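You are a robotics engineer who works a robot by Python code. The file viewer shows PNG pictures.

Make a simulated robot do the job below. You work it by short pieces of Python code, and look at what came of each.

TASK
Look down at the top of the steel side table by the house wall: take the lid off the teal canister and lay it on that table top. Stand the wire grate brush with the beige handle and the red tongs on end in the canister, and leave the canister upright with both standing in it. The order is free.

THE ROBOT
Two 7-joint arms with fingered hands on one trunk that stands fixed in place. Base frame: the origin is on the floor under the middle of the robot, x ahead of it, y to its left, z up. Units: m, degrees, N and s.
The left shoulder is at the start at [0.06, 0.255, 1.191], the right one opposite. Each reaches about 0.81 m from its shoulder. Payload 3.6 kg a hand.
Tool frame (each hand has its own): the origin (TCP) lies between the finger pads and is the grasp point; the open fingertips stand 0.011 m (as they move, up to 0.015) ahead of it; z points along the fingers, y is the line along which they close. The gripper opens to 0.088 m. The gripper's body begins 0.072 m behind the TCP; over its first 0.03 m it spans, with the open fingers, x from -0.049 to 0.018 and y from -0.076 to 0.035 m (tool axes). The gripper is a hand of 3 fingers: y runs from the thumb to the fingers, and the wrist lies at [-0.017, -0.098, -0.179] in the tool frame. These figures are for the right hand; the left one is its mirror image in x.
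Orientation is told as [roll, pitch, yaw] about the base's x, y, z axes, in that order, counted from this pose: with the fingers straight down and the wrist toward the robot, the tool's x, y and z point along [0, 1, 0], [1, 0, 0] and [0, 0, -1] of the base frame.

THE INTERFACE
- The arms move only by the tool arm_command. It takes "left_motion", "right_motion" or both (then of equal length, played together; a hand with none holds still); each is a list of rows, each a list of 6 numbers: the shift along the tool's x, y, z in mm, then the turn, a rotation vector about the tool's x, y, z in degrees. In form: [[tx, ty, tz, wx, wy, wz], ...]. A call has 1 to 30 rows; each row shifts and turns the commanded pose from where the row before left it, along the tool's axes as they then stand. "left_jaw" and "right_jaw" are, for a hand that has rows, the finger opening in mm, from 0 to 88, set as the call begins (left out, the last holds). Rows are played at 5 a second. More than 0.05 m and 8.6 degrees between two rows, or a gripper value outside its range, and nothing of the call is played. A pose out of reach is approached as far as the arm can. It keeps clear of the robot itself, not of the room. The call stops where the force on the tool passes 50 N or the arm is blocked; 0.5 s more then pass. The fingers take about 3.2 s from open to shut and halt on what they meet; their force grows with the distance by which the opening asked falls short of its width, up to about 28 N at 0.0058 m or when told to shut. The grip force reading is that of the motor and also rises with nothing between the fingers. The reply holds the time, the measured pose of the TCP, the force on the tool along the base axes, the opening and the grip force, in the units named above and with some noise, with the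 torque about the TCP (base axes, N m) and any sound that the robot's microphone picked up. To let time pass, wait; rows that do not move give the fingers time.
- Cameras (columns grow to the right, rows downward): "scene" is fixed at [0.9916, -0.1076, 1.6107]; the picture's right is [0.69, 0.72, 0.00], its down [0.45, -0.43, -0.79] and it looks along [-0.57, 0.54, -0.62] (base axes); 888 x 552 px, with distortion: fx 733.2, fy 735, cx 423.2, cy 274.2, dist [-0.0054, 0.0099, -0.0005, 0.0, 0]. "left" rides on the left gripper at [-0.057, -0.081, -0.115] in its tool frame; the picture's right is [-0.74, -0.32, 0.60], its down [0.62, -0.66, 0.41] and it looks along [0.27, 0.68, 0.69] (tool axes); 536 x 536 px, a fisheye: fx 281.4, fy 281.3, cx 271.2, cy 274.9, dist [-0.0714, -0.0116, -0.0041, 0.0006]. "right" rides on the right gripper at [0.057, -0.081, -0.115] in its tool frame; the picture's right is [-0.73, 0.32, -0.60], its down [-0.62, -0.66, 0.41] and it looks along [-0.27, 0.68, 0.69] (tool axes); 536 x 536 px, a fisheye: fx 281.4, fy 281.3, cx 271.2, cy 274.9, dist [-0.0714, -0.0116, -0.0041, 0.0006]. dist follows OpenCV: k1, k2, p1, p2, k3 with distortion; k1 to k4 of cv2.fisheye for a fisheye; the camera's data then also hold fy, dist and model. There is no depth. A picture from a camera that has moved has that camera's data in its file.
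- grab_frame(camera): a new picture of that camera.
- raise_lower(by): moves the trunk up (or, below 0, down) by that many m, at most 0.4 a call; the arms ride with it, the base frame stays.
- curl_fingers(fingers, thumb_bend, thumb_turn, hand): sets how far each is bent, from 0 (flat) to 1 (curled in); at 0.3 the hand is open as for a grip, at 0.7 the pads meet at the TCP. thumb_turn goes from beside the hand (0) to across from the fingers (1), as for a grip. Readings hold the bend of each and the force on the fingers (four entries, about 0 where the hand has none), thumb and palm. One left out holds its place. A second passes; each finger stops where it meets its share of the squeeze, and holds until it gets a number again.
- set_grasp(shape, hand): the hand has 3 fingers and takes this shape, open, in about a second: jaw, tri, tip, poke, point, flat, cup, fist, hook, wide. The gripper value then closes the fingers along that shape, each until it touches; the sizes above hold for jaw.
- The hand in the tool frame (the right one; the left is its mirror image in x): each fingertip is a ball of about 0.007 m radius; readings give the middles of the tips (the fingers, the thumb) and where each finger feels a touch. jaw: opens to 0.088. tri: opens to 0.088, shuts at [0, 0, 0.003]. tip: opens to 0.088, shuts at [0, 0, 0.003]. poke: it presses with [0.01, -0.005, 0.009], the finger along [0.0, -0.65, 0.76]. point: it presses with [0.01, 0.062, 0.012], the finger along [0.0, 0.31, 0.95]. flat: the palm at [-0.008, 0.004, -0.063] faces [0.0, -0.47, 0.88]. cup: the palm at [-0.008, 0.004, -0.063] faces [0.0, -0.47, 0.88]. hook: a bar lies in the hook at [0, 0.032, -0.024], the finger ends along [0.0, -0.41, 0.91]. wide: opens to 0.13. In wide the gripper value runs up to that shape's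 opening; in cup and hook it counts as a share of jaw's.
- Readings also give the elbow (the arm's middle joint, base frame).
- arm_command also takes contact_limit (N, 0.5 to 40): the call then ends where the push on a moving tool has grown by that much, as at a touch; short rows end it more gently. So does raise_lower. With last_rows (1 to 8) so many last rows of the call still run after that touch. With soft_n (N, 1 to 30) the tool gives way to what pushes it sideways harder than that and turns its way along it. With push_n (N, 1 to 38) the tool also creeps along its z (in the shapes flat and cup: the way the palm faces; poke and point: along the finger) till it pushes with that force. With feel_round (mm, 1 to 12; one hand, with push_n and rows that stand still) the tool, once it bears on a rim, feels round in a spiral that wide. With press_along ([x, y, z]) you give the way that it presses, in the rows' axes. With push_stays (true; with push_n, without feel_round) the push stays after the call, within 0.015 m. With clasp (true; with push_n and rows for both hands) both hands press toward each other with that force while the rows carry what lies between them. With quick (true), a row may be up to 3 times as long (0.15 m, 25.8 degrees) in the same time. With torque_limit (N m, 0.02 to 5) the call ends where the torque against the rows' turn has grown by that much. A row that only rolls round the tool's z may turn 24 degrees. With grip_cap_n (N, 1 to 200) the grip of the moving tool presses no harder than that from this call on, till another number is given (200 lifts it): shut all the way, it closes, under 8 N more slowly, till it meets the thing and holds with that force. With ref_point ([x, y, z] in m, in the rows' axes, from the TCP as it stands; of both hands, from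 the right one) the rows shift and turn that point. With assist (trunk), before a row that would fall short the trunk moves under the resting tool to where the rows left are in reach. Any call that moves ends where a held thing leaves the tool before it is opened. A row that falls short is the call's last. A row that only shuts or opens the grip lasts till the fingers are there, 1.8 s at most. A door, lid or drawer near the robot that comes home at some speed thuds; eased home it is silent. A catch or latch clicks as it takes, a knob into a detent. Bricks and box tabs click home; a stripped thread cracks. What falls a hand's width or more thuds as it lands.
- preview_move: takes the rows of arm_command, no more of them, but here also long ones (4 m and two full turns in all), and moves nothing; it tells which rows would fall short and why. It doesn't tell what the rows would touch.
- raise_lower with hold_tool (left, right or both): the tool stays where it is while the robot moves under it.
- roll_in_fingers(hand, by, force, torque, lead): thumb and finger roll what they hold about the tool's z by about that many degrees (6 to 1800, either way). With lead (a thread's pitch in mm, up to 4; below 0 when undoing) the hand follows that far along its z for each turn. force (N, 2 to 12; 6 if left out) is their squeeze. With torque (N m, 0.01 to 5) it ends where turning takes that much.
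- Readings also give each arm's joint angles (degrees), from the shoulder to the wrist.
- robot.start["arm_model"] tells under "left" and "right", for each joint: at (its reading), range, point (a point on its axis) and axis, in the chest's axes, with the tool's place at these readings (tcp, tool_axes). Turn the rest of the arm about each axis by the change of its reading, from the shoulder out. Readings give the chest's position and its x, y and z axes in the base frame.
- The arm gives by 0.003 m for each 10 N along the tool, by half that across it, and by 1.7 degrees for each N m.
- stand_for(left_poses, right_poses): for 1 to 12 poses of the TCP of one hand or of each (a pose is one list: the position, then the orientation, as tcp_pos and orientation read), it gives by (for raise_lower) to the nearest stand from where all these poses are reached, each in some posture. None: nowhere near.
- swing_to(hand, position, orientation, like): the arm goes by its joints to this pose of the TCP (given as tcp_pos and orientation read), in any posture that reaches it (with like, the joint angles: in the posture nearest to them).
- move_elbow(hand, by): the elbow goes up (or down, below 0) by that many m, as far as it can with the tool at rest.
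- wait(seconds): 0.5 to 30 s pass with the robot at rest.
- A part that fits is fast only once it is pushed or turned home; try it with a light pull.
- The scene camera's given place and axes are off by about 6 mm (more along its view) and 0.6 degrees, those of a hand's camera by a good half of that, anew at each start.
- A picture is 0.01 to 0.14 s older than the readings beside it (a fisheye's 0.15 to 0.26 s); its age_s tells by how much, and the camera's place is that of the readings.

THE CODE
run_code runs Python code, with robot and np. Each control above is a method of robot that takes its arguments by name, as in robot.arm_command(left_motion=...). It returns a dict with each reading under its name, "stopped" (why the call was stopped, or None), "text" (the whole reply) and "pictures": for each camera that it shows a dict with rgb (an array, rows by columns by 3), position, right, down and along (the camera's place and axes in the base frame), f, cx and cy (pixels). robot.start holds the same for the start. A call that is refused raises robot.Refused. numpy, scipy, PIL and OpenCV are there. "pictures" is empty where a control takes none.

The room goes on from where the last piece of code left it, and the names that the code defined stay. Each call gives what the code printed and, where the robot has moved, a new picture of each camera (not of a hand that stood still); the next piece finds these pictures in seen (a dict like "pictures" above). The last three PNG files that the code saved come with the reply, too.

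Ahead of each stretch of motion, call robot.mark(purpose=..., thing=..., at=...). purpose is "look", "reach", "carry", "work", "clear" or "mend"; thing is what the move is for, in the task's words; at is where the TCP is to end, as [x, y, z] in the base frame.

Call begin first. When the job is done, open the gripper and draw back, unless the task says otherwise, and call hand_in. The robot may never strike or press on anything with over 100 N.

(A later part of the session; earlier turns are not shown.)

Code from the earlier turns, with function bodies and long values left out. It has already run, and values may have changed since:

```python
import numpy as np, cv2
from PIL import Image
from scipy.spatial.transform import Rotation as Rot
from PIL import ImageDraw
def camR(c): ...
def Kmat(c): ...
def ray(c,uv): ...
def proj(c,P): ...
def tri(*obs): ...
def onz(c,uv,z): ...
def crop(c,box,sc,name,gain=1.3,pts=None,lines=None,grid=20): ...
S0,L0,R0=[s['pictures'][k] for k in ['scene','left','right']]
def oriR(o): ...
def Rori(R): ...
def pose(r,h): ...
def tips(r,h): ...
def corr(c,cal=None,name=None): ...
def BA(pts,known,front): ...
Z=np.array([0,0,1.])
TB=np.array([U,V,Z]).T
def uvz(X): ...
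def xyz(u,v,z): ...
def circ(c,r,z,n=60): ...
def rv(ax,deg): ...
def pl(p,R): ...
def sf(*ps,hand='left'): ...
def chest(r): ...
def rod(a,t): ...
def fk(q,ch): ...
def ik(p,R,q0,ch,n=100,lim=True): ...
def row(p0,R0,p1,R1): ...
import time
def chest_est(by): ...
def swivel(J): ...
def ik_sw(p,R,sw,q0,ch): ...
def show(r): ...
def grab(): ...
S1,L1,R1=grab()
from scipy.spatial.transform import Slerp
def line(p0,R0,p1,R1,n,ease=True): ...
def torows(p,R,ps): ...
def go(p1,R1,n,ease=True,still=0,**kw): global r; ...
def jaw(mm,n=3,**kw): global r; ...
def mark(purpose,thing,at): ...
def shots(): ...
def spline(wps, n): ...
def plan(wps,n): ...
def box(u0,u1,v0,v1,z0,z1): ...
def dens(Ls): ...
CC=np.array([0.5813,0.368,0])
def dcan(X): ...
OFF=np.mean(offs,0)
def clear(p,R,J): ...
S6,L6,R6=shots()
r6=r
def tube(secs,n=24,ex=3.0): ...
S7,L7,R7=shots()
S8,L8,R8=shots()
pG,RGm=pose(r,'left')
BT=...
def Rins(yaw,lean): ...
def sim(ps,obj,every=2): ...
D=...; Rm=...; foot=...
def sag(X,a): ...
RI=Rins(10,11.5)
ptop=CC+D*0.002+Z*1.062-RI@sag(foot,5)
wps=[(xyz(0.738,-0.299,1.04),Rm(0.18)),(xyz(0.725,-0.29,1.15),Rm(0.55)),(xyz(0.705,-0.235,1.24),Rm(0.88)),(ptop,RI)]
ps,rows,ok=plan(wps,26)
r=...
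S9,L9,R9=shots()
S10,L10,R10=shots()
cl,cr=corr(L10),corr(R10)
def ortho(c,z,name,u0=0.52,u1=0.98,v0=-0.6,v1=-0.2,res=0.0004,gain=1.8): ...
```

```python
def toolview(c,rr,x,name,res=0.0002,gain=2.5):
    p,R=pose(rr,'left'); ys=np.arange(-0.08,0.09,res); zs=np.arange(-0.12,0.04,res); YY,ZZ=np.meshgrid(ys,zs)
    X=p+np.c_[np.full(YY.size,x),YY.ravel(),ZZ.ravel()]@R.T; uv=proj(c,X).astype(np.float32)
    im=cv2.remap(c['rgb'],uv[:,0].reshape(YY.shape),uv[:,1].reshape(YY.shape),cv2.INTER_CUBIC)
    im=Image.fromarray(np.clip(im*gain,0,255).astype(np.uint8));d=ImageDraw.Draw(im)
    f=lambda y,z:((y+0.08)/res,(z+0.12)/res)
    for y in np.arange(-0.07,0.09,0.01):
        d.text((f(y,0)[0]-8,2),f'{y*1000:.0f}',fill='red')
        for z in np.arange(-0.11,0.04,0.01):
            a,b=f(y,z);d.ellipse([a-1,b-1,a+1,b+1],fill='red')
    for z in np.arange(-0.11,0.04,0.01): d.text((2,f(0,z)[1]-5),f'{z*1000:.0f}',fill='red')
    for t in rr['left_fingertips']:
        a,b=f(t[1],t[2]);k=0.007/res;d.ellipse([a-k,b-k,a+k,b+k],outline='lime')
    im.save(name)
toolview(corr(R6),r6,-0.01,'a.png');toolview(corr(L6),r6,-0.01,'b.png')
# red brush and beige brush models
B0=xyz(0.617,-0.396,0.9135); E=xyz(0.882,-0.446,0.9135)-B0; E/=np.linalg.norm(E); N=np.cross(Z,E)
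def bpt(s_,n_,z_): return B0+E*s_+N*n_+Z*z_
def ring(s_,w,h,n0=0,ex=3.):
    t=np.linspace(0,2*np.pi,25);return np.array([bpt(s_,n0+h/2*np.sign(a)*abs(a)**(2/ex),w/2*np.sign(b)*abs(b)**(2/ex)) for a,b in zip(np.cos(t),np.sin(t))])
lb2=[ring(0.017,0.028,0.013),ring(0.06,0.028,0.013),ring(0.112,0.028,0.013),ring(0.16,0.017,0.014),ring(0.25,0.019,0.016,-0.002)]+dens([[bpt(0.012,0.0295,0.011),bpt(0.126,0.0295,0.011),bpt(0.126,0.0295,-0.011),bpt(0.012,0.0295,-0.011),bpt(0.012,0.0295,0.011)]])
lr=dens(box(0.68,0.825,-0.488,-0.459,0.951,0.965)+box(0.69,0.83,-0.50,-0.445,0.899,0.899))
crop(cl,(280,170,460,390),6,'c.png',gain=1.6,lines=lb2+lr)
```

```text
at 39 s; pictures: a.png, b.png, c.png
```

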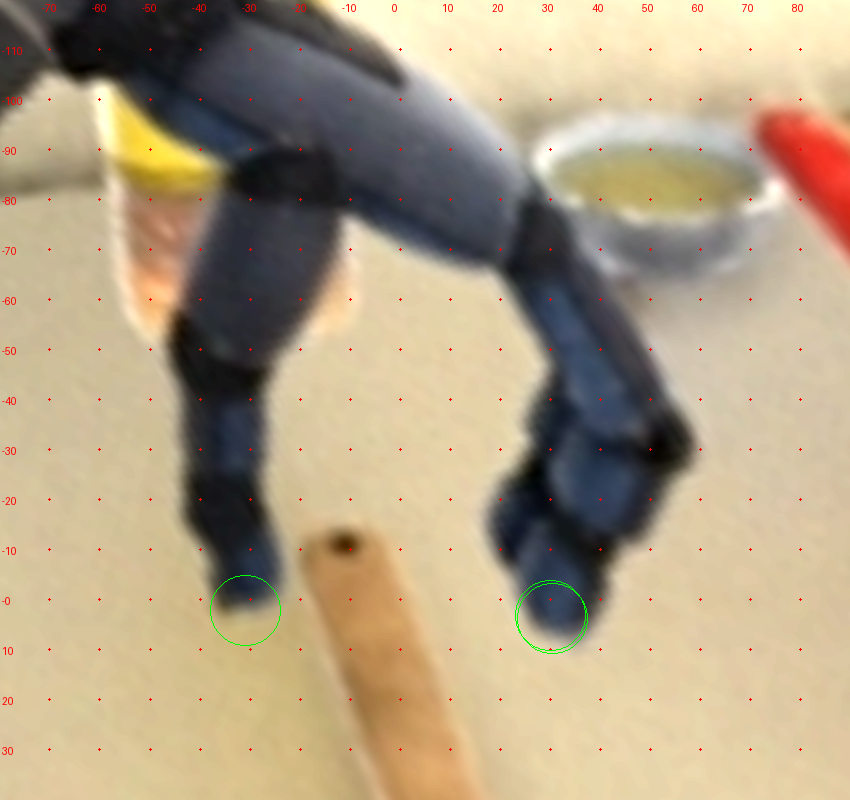

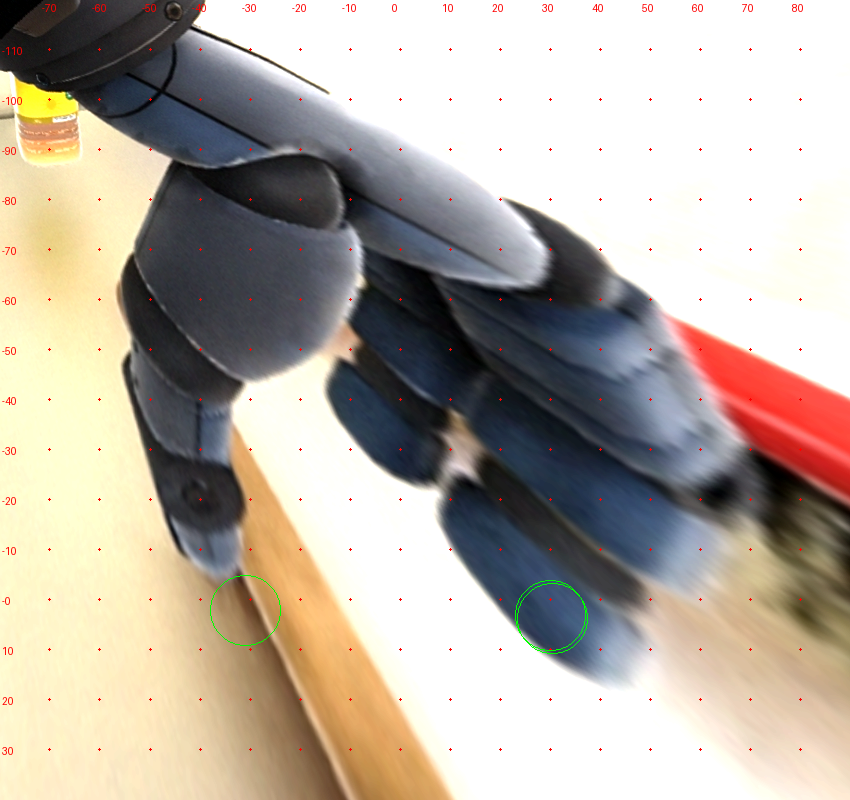

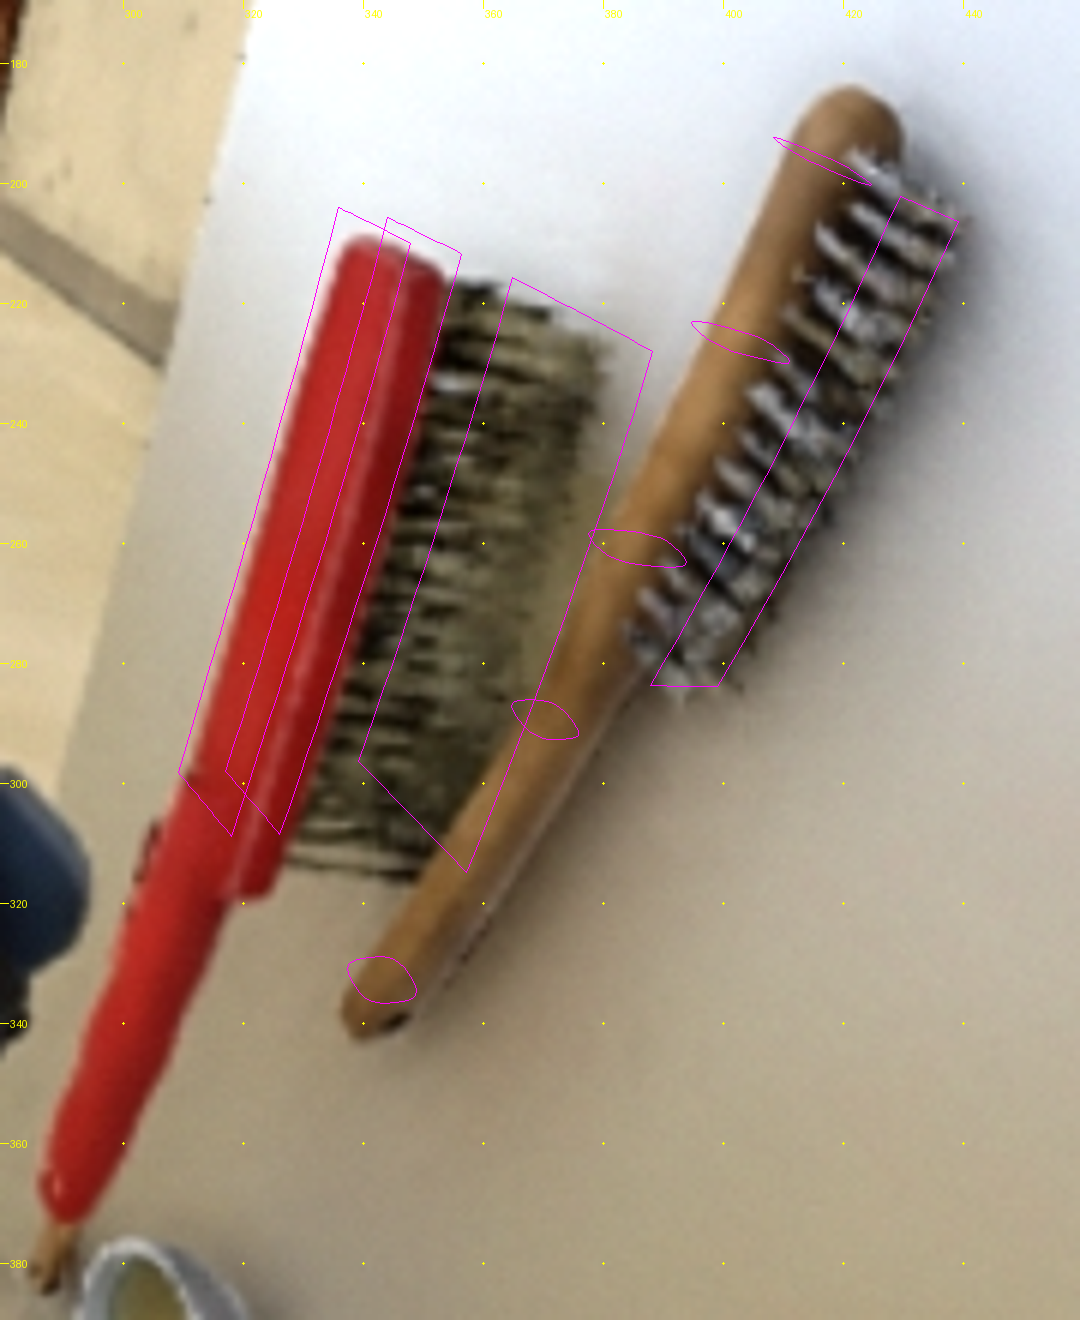

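```python
crop(cr,(140,75,250,215),9,'a.png',gain=1.8,lines=lb2+lr)
crop(corr(L7),(140,110,290,260),7,'b.png',gain=1.8,lines=lr)
```

```text
at 39 s; pictures: a.png, b.png
```

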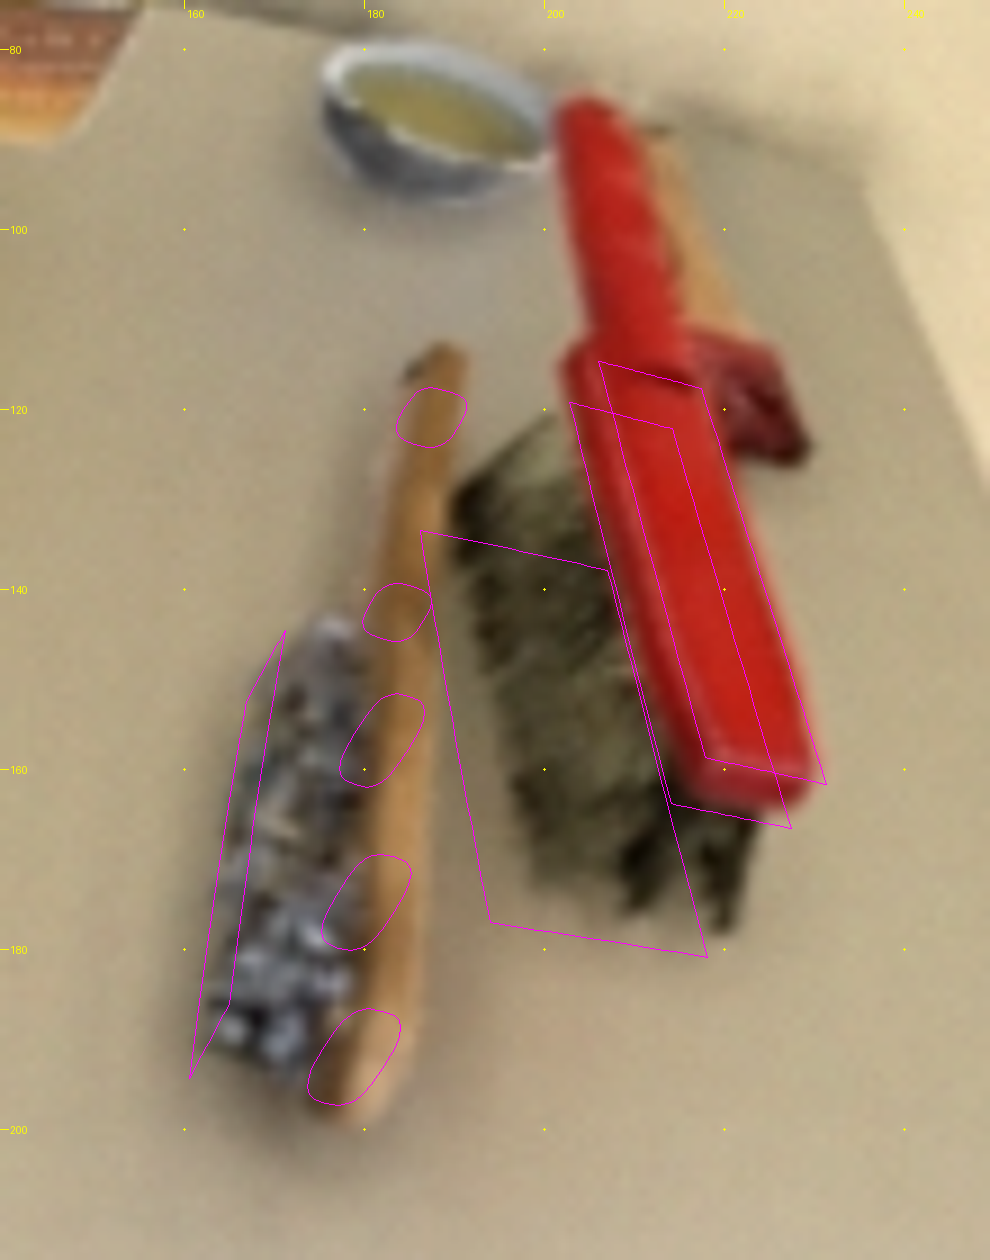

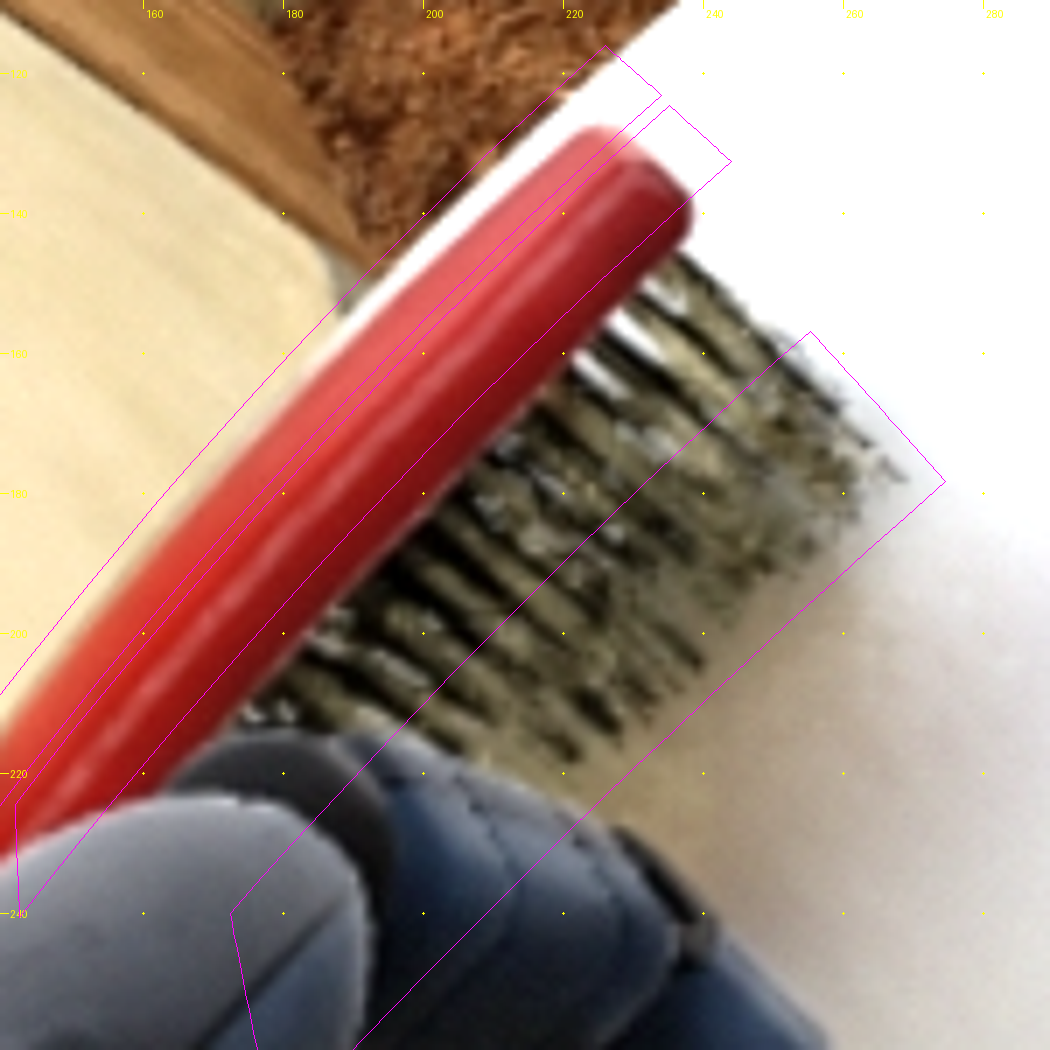

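```python
B0=xyz(0.617,-0.398,0.9135); E=xyz(0.882,-0.446,0.9135)-B0; E/=np.linalg.norm(E); N=np.cross(Z,E)
def Rhead(t,roll=0):
    t=np.radians(t); return rv(E,roll)@np.array([E*np.cos(t)+Z*np.sin(t),-N,E*np.sin(t)-Z*np.cos(t)]).T
KN=np.array([[x,y,z] for x in (-0.019,0,0.019) for y,z in [(0.041,0.005),(0.049,-0.012),(0.058,-0.025),(0.058,-0.034),(0.048,-0.052),(0.036,-0.075)]]+[[0.049,0.035,-0.07],[0.049,0.0,-0.07]])
def dred(X):
    W=X@TB; lo=np.array([0.682,-0.5,0.89]);hi=np.array([0.97,-0.459,0.965]); return np.linalg.norm(np.maximum(np.maximum(lo-W,W-hi),0),axis=1).min()
pc,Rc=pose(r,'left');qc=np.array(r['left_joint angles']);CH2=chest(r);print(swivel(fk(qc,CH2)[2]))
for t in [20,25,30,35]:
  for s_ in [0.065,0.075,0.085]:
    R=Rhead(t);p=bpt(s_,0.0105,0.001)-R@[0,0,0.003];q=qc
    for pp,RR in line(pc,Rc,p,R,10): q,e,J=ik(pp-RR@OFF,RR,q,CH2)
    q2,e2,J2=ik_sw(p-R@OFF,R,30,q,CH2)
    print(t,s_,q.round(),round(e,4),round(swivel(J)),clear(p,R,J),'red',round(dred(p+KN@R.T)*1000,1),'| sw30',q2.round(),clear(p,R,J2)[0])
```

```text
9.548465119026025
20 0.065 [ 127.   27. -115.   61.  115.  -45.  -33.] 0.0002 22 [ 30.  68.  86. 110.] red 1.8 | sw30 [ 130.   25. -124.   61.  124.  -41.  -36.] 36.0
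20 0.075 [ 125.   26. -114.   58.  116.  -46.  -36.] 0.0002 21 [ 27.  69.  84. 110.] red 0.0 | sw30 [ 129.   25. -123.   57.  126.  -42.  -40.] 35.0
20 0.085 [ 124.   25. -113.   53.  118.  -47.  -40.] 0.0 20 [ 25.  70.  82. 111.] red 0.0 | sw30 [ 128.   23. -123.   53.  128.  -43.  -43.] 33.0
25 0.065 [ 129.   28. -118.   67.  108.  -40.  -28.] 0.0001 25 [ 31.  66.  88. 110.] red 4.5 | sw30 [ 132.   27. -124.   67.  114.  -37.  -30.] 35.0
25 0.075 [ 128.   28. -117.   64.  110.  -41.  -31.] 0.0002 24 [ 28.  66.  85. 110.] red 0.0 | sw30 [ 131.   26. -124.   63.  117.  -38.  -33.] 33.0
25 0.085 [ 126.   27. -116.   60.  112.  -42.  -34.] 0.0002 23 [ 26.  66.  83. 110.] red 0.0 | sw30 [ 129.   25. -124.   60.  120.  -39.  -37.] 31.0
30 0.065 [ 131.   29. -122.   72.  101.  -36.  -21.] 0.0002 28 [ 32.  64.  91. 110.] red 7.4 | sw30 [ 132.   28. -124.   72.  103.  -34.  -22.] 34.0
30 0.075 [ 130.   28. -121.   69.  103.  -36.  -25.] 0.0002 27 [ 28.  63.  88. 110.] red 0.5 | sw30 [ 131.   27. -124.   69.  106.  -35.  -25.] 31.0
30 0.085 [ 129.   28. -120.   66.  105.  -37.  -28.] 0.0002 26 [ 26.  62.  85. 110.] red 0.0 | sw30 [ 130.   27. -124.   65.  109.  -35.  -29.] 29.0
35 0.065 [ 133.   28. -126.   76.   92.  -32.  -13.] 0.0 31 [ 33.  64.  93. 110.] red 10.3 | sw30 [ 133.   29. -124.   76.   91.  -33.  -13.] 32.0
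35 0.075 [ 132.   28. -125.   73.   94.  -32.  -16.] 0.0 30 [ 29.  62.  90. 110.] red 1.0 | sw30 [ 132.   28. -124.   73.   94.  -32.  -16.] 29.0
35 0.085 [ 131.   28. -124.   70.   96.  -33.  -20.] 0.0 30 [ 26.  60.  86. 110.] red 0.0 | sw30 [ 131.   28. -124.   70.   97.  -32.  -20.] 26.0
at 39 s; pictures: none, as the robot has not moved
```

```python
RH=Rhead(35); pH=bpt(0.068,0.0105,0.001)-RH@[0,0,0.003]; pH0=pH-RH@[0,0,0.05]
mark('mend','wire grate brush with the beige handle',pH)
ps,rows,ok=plan([(pH0,RH)],14)
if ok:
    r=robot.arm_command(left_motion=rows,left_jaw=54);show(r)
    J=fk(r['left_joint angles'],chest(r))[2];print(swivel(J),clear(*pose(r,'left'),J),r['left_fingertips'])
    S11,L11,R11=shots(); r11=r
    def bmodel(): return [ring(0.017,0.028,0.013),ring(0.068,0.028,0.013),ring(0.112,0.028,0.013),ring(0.16,0.017,0.014),ring(0.25,0.019,0.016,-0.002)]+dens([[bpt(0.012,0.0295,0.011),bpt(0.126,0.0295,0.011),bpt(0.126,0.0295,-0.011),bpt(0.012,0.0295,-0.011),bpt(0.012,0.0295,0.011)]])
    lr=dens(box(0.682,0.825,-0.488,-0.459,0.951,0.965))
    crop(corr(L11),(170,190,440,480),5,'a.png',gain=1.8,lines=bmodel()+lr,pts=tips(r,'left'))
    crop(corr(R11),(130,95,250,225),9,'b.png',gain=1.8,lines=bmodel()+lr,pts=tips(r,'left'))
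```

```text
max step 19.784222757799082 0.4874759660513958 every row is in reach
stop None t 42.8 p [0.7461, 0.1899, 0.9583] uv [ 0.6598 -0.3968  0.9583] o [35.3, -0.2, -54.7] 
 F [0.4, -1.1, -1.0] M [0.04, 0.01, -0.01] gap 0.0532 gf 0.1 [0.1, 0.1, 0.0, 0.0, 0.1, 0.0] 
 q [138.3, 28.6, -123.4, 79.4, 92.1, -37.0, -10.7] el [0.3726, 0.386, 1.1507] chest [0.1102, 0.0007, 1.0136]
  ["left joints allow a turn about the tool's z of: [60.0, 0.0]"]
29.955151812347182 [ 73.  94. 105. 112.] [[-0.0104, 0.0352, 0.0028], [0.0105, 0.0352, 0.0032], [0.0001, -0.035, 0.0015]]
at 43 s; pictures: scene, left, a.png, b.png
```

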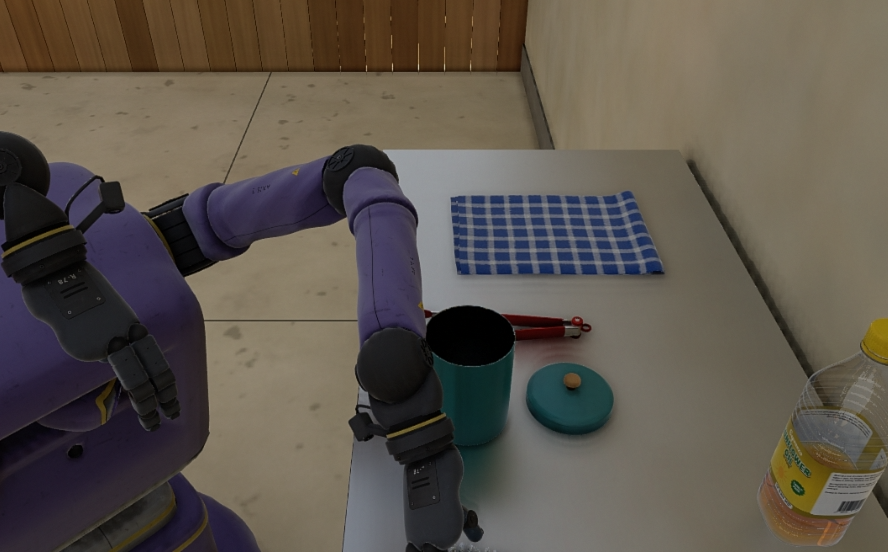

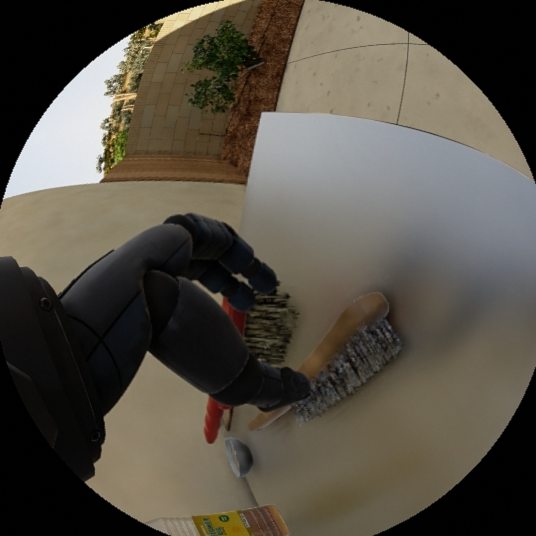

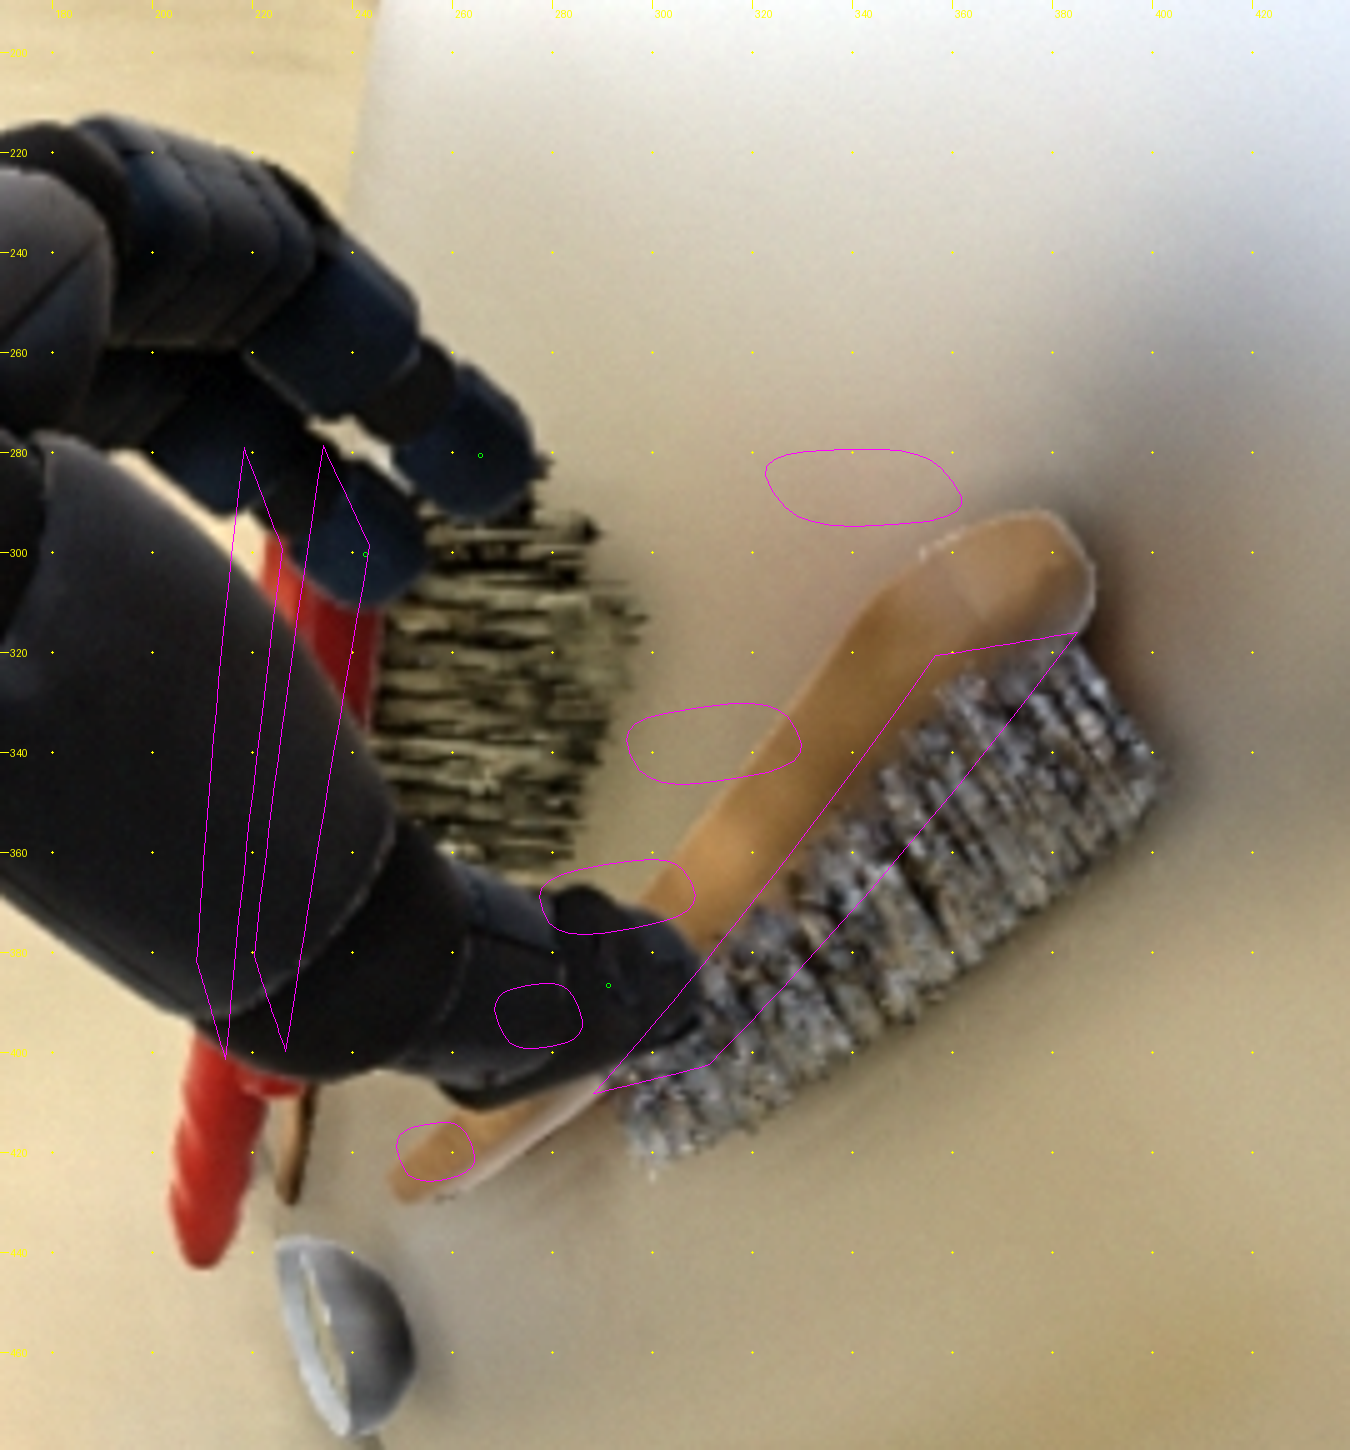

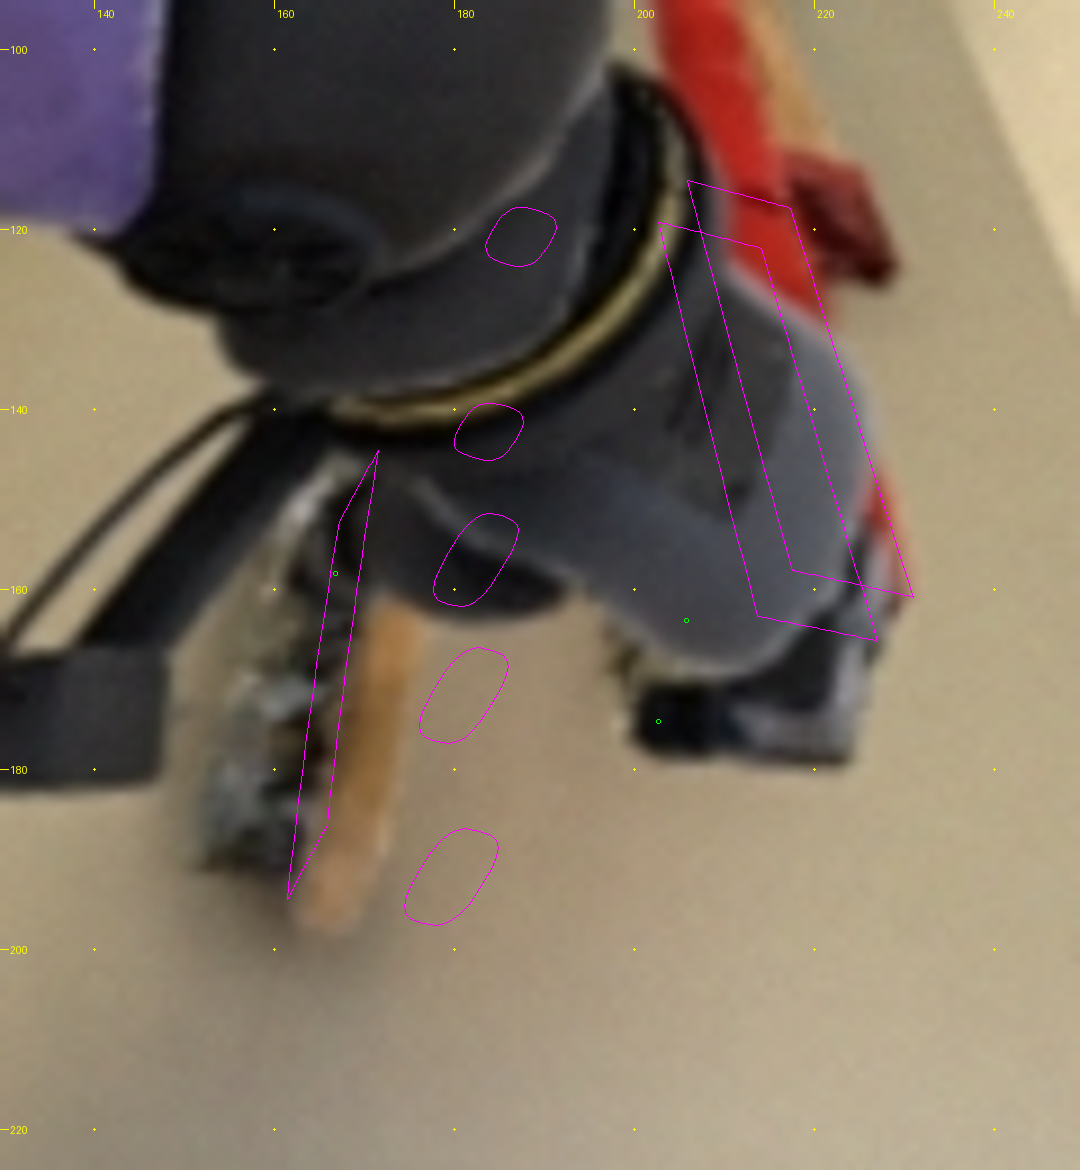

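```python
time.sleep(1.5)
S12,L12,R12=shots()
d=np.abs(L12['rgb'].astype(float)-L11['rgb']).mean(2)[280:440,240:410];print(d.mean(),d.max())
cl,cr=corr(L12),corr(R12)
print(uvz(tri((cl,(374,300)),(cr,(165,197)))[0]))
ortho(cl,0.9135,'a.png',u0=0.56,u1=0.92,v0=-0.5,v1=-0.28,res=0.0003);ortho(cr,0.9135,'b.png',u0=0.56,u1=0.92,v0=-0.5,v1=-0.28,res=0.0003)
```

```text
4.378529411764706 10.0
[ 0.6241 -0.3749  0.9112]
at 43 s; pictures: a.png, b.png
```

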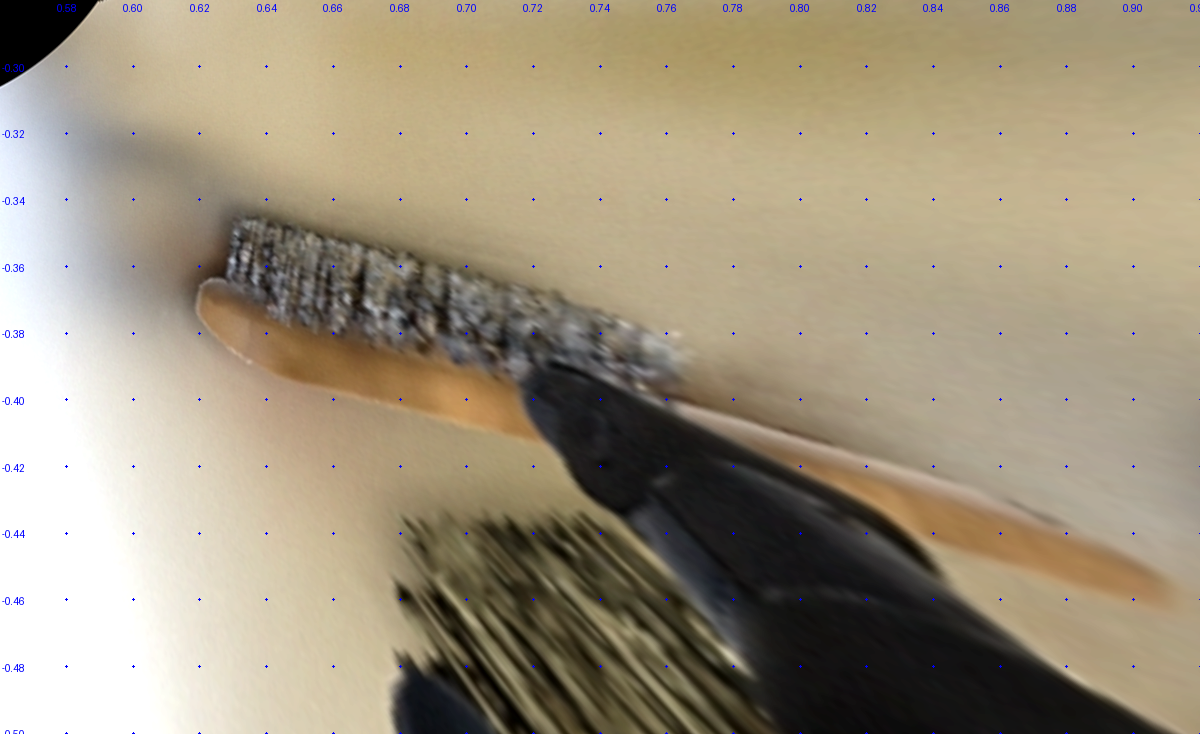

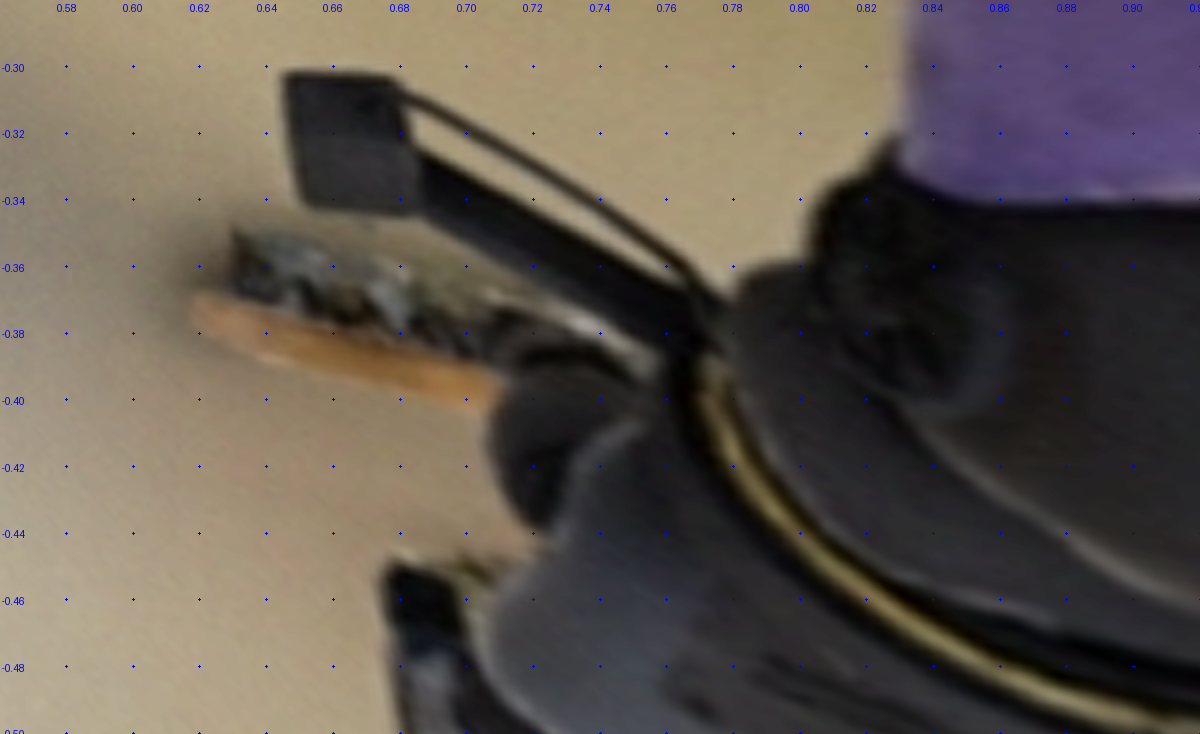

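```python
B0=xyz(0.6205,-0.372,0.9135); E=xyz(0.883,-0.440,0.9135)-B0; E/=np.linalg.norm(E); N=np.cross(Z,E)
crop(cl,(230,270,420,450),7,'a.png',gain=1.8,lines=bmodel()+lr)
crop(cr,(130,125,230,215),10,'b.png',gain=1.8,lines=bmodel()+lr,pts=tips(r,'left'))
crop(corr(S12),(400,490,560,552),8,'c.png',gain=1.8,lines=bmodel(),pts=tips(r,'left'))
pc,Rc=pose(r,'left');qc=np.array(r['left_joint angles']);CH2=chest(r)
for t in [30,35]:
  for s_ in [0.08,0.09,0.10,0.105]:
    R=Rhead(t);p=bpt(s_,0.0105,0.001)-R@[0,0,0.003];q=qc
    for pp,RR in line(pc,Rc,p,R,10): q,e,J=ik(pp-RR@OFF,RR,q,CH2)
    print(t,s_,q.round(),round(e,4),round(swivel(J)),clear(p,R,J),'red',round(dred(p+KN@R.T)*1000,1))
```

```text
30 0.08 [ 128.   33. -117.   71.  105.  -38.  -34.] 0.0001 22 [19. 41. 57. 85.] red 20.3
30 0.09 [ 127.   32. -116.   67.  107.  -38.  -37.] 0.0001 21 [18. 41. 55. 86.] red 17.8
30 0.1 [ 126.   32. -114.   64.  109.  -39.  -41.] 0.0001 20 [17. 43. 54. 88.] red 15.3
30 0.105 [ 125.   31. -113.   62.  109.  -40.  -42.] 0.0001 20 [16. 44. 54. 90.] red 14.1
35 0.08 [ 131.   34. -121.   76.   97.  -33.  -27.] 0.0001 25 [17. 36. 59. 84.] red 21.1
35 0.09 [ 129.   33. -120.   72.   99.  -33.  -30.] 0.0001 24 [15. 36. 56. 85.] red 18.6
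35 0.1 [ 128.   33. -118.   69.  102.  -34.  -34.] 0.0001 23 [13. 37. 55. 87.] red 16.1
35 0.105 [ 127.   32. -118.   67.  103.  -34.  -36.] 0.0001 23 [12. 37. 54. 88.] red 14.8
at 43 s; pictures: a.png, b.png, c.png
```

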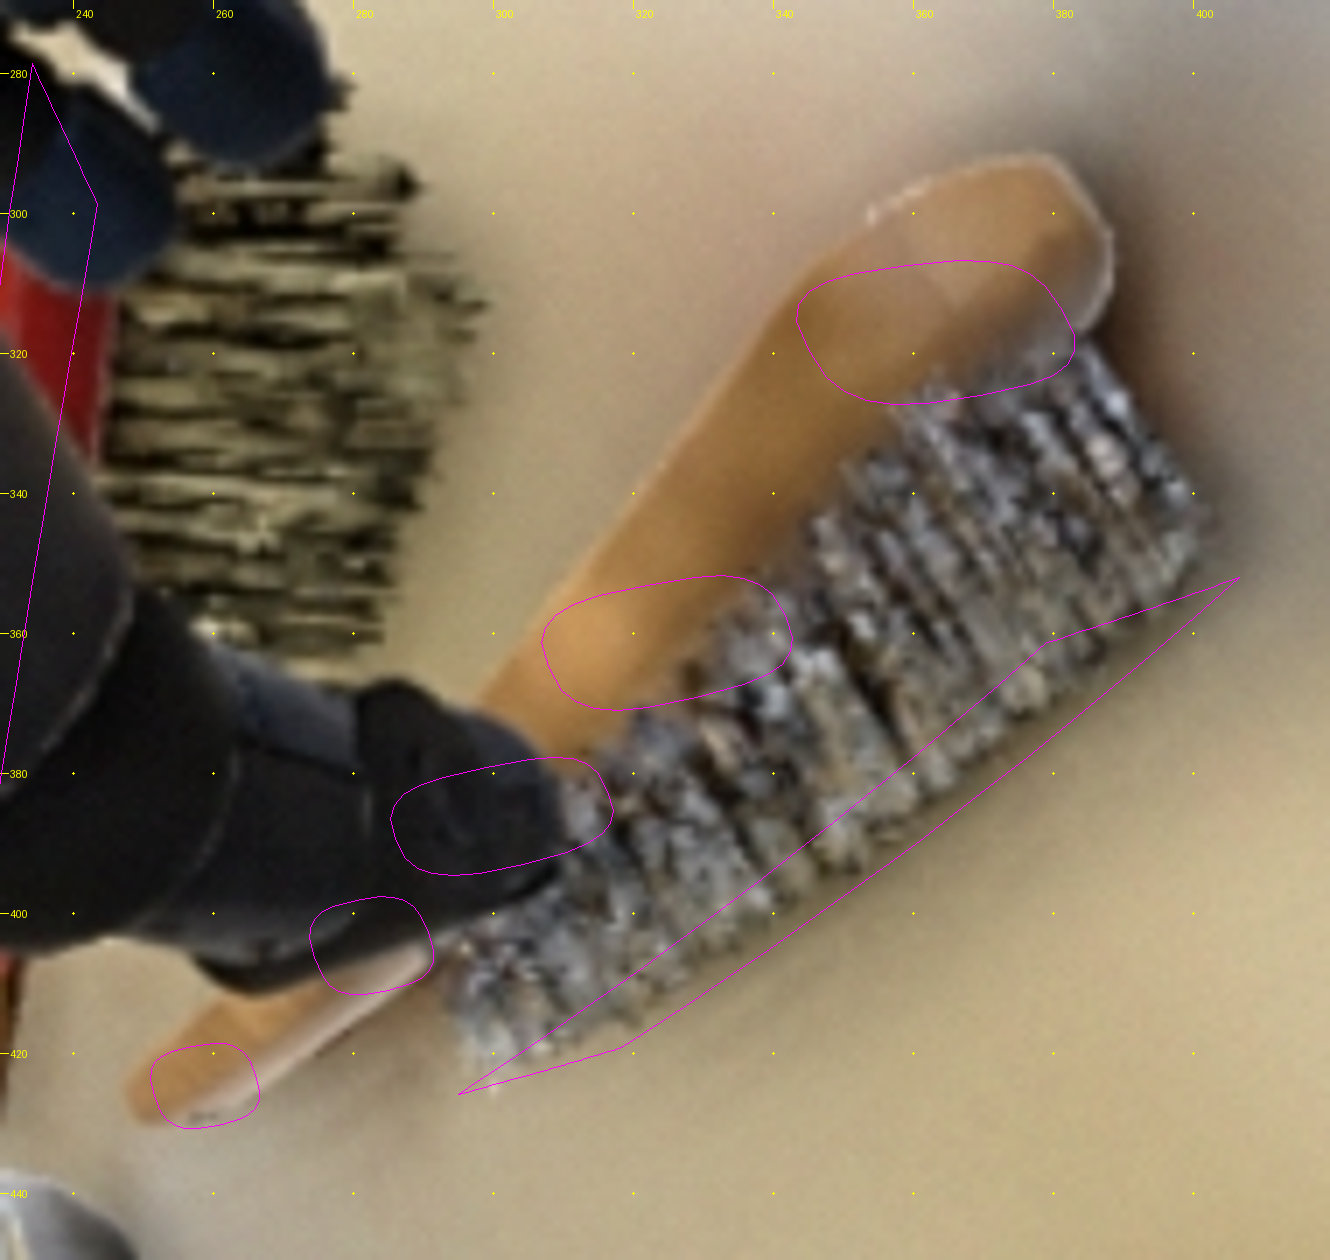

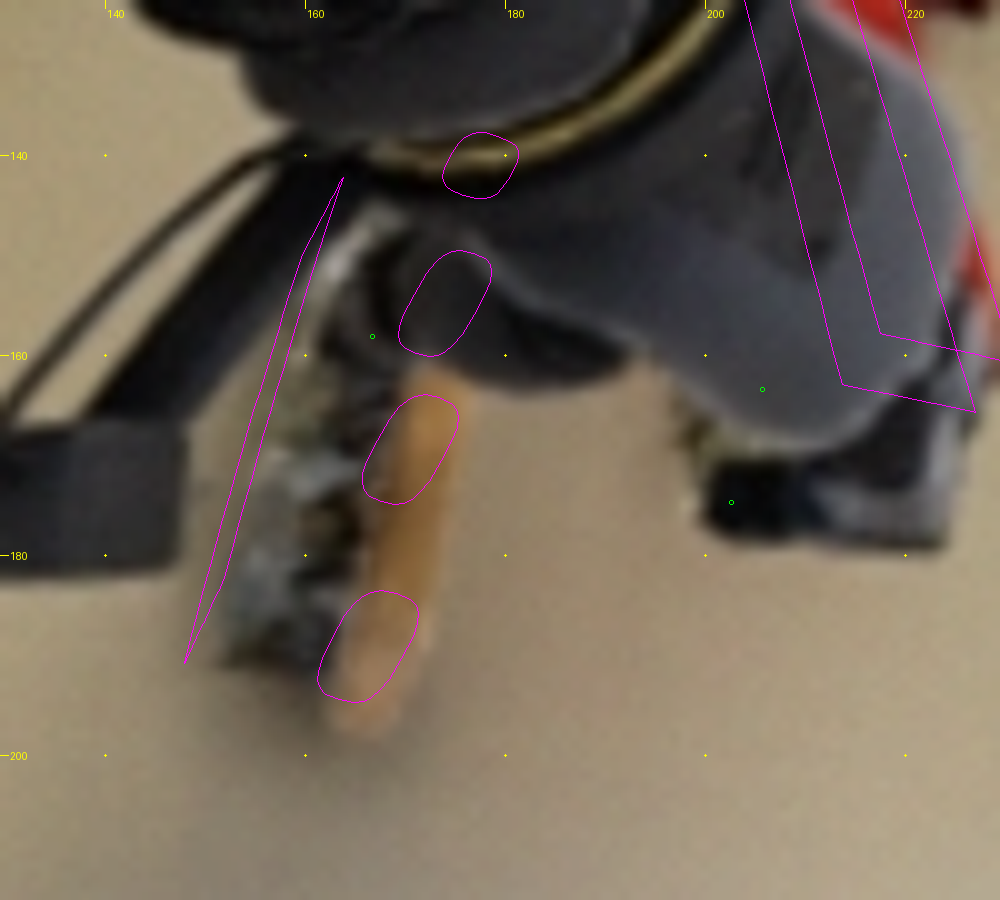

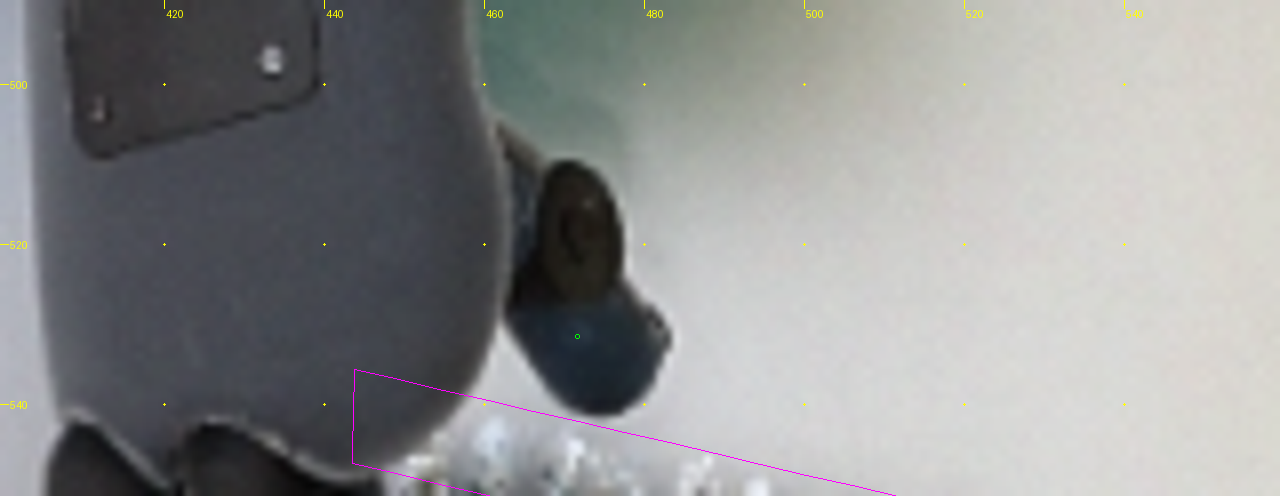

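```python
B0=xyz(0.6205,-0.3738,0.9125); E=xyz(0.883,-0.443,0.9125)-B0; E/=np.linalg.norm(E); N=np.cross(Z,E)
def snz(X): return (np.array(X)-B0)@np.array([E,N,Z]).T
for uv in [(402,348),(375,370),(349,395),(305,421)]: print('low edge',snz(onz(cl,uv,0.899)))
for z in [0.912,0.916,0.92]: print('scene top',z,snz(onz(corr(S12),(460,542.5),z)),'right',snz(onz(cr,(153,175),z)),'left',snz(onz(cl,(349,393),z)))
# width of the bristle block while it stood on the table
for c,uv in [(S0,(440,519)),(L7,(440,240)),(L6,(426,281)),(L1,(352,273)),(L0,(398,212))]: print('foot edge',uvz(onz(corr(c),uv,0.899)))
crop(corr(L10),(370,175,450,295),10,'a.png',gain=2)
crop(corr(L12),(280,280,410,430),8,'b.png',gain=2.2)
for t in [15,22,30]:
  for ro in [0,-5,-9]:
    R=Rhead(t,ro);p=bpt(0.092,0.0105,-0.001)-R@[0,0,0.003];q=qc
    for pp,RR in line(pc,Rc,p,R,10): q,e,J=ik(pp-RR@OFF,RR,q,CH2)
    q2,e2,J2=ik_sw(p-R@OFF,R,40,q,CH2)
    tp=p+np.array([[-0.01,0.025,0.003],[0.01,0.025,0.003],[0,-0.025,0.002]])@R.T
    print(t,ro,q.round(),round(swivel(J)),clear(p,R,J),'red',round(dred(p+KN@R.T)*1000,1),'| sw40',q2.round(),clear(p,R,J2)[0],tp[:,2]-0.899)
```

```text
low edge [ 0.0158  0.0266 -0.0135]
low edge [ 0.0432  0.0258 -0.0135]
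low edge [ 0.0781  0.0285 -0.0135]
low edge [ 0.1566  0.0252 -0.0135]
scene top 0.912 [ 0.0282  0.0356 -0.0005] right [ 0.0418  0.0313 -0.0005] left [ 0.0598  0.031  -0.0005]
scene top 0.916 [0.0286 0.0332 0.0035] right [0.0375 0.0318 0.0035] left [0.0545 0.0321 0.0035]
scene top 0.92 [0.0291 0.0307 0.0075] right [0.0333 0.0323 0.0075] left [0.0492 0.0333 0.0075]
foot edge [ 0.6363 -0.3096  0.899 ]
foot edge [ 0.6308 -0.2928  0.899 ]
foot edge [ 0.6457 -0.2899  0.899 ]
foot edge [ 0.627  -0.2923  0.899 ]
foot edge [ 0.6266 -0.2939  0.899 ]
15 0 [ 120.   25. -106.   44.  123.  -56.  -52.] 14 [14. 63. 56. 95.] red 13.0 | sw40 [ 129.   21. -134.   44.  153.  -49.  -62.] 33.0 [0.0099 0.0151 0.0135]
15 -5 [ 119.   29. -104.   49.  124.  -52.  -52.] 11 [ 7. 47. 47. 87.] red 15.9 | sw40 [ 130.   24. -135.   49.  159.  -44.  -65.] 24.0 [0.0121 0.0173 0.0113]
15 -9 [ 118.   32. -102.   52.  125.  -49.  -53.] 10 [-1. 34. 41. 82.] red 18.5 | sw40 [ 131.   26. -136.   52.  164.  -40.  -69.] 16.0 [0.0139 0.019  0.0095]
22 0 [ 123.   29. -110.   56.  117.  -47.  -46.] 17 [19. 52. 56. 91.] red 14.0 | sw40 [ 133.   24. -135.   56.  145.  -39.  -57.] 32.0 [0.0088 0.0162 0.0134]
22 -5 [ 122.   33. -108.   60.  117.  -43.  -46.] 14 [10. 35. 48. 84.] red 17.0 | sw40 [ 133.   26. -136.   60.  151.  -34.  -61.] 21.0 [0.0109 0.0184 0.0112]
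22 -9 [ 120.   35. -106.   62.  118.  -40.  -47.] 13 [ 2. 22. 42. 79.] red 19.7 | sw40 [ 134.   28. -137.   62.  157.  -30.  -66.] 12.0 [0.0127 0.0201 0.0095]
30 0 [ 126.   32. -115.   66.  107.  -38.  -38.] 21 [15. 41. 56. 88.] red 15.2 | sw40 [ 135.   26. -136.   66.  131.  -29.  -48.] 26.0 [0.0075 0.0175 0.0134]
30 -5 [ 125.   35. -114.   69.  107.  -34.  -37.] 19 [ 5. 25. 50. 82.] red 18.2 | sw40 [ 136.   28. -137.   69.  136.  -23.  -51.] 14.0 [0.0097 0.0197 0.0112]
30 -9 [ 124.   37. -113.   71.  107.  -30.  -37.] 18 [-4. 11. 45. 77.] red 21.0 | sw40 [ 136.   30. -138.   71.  142.  -19.  -55.] 3.0 [0.0115 0.0213 0.0094]
at 43 s; pictures: a.png, b.png
```

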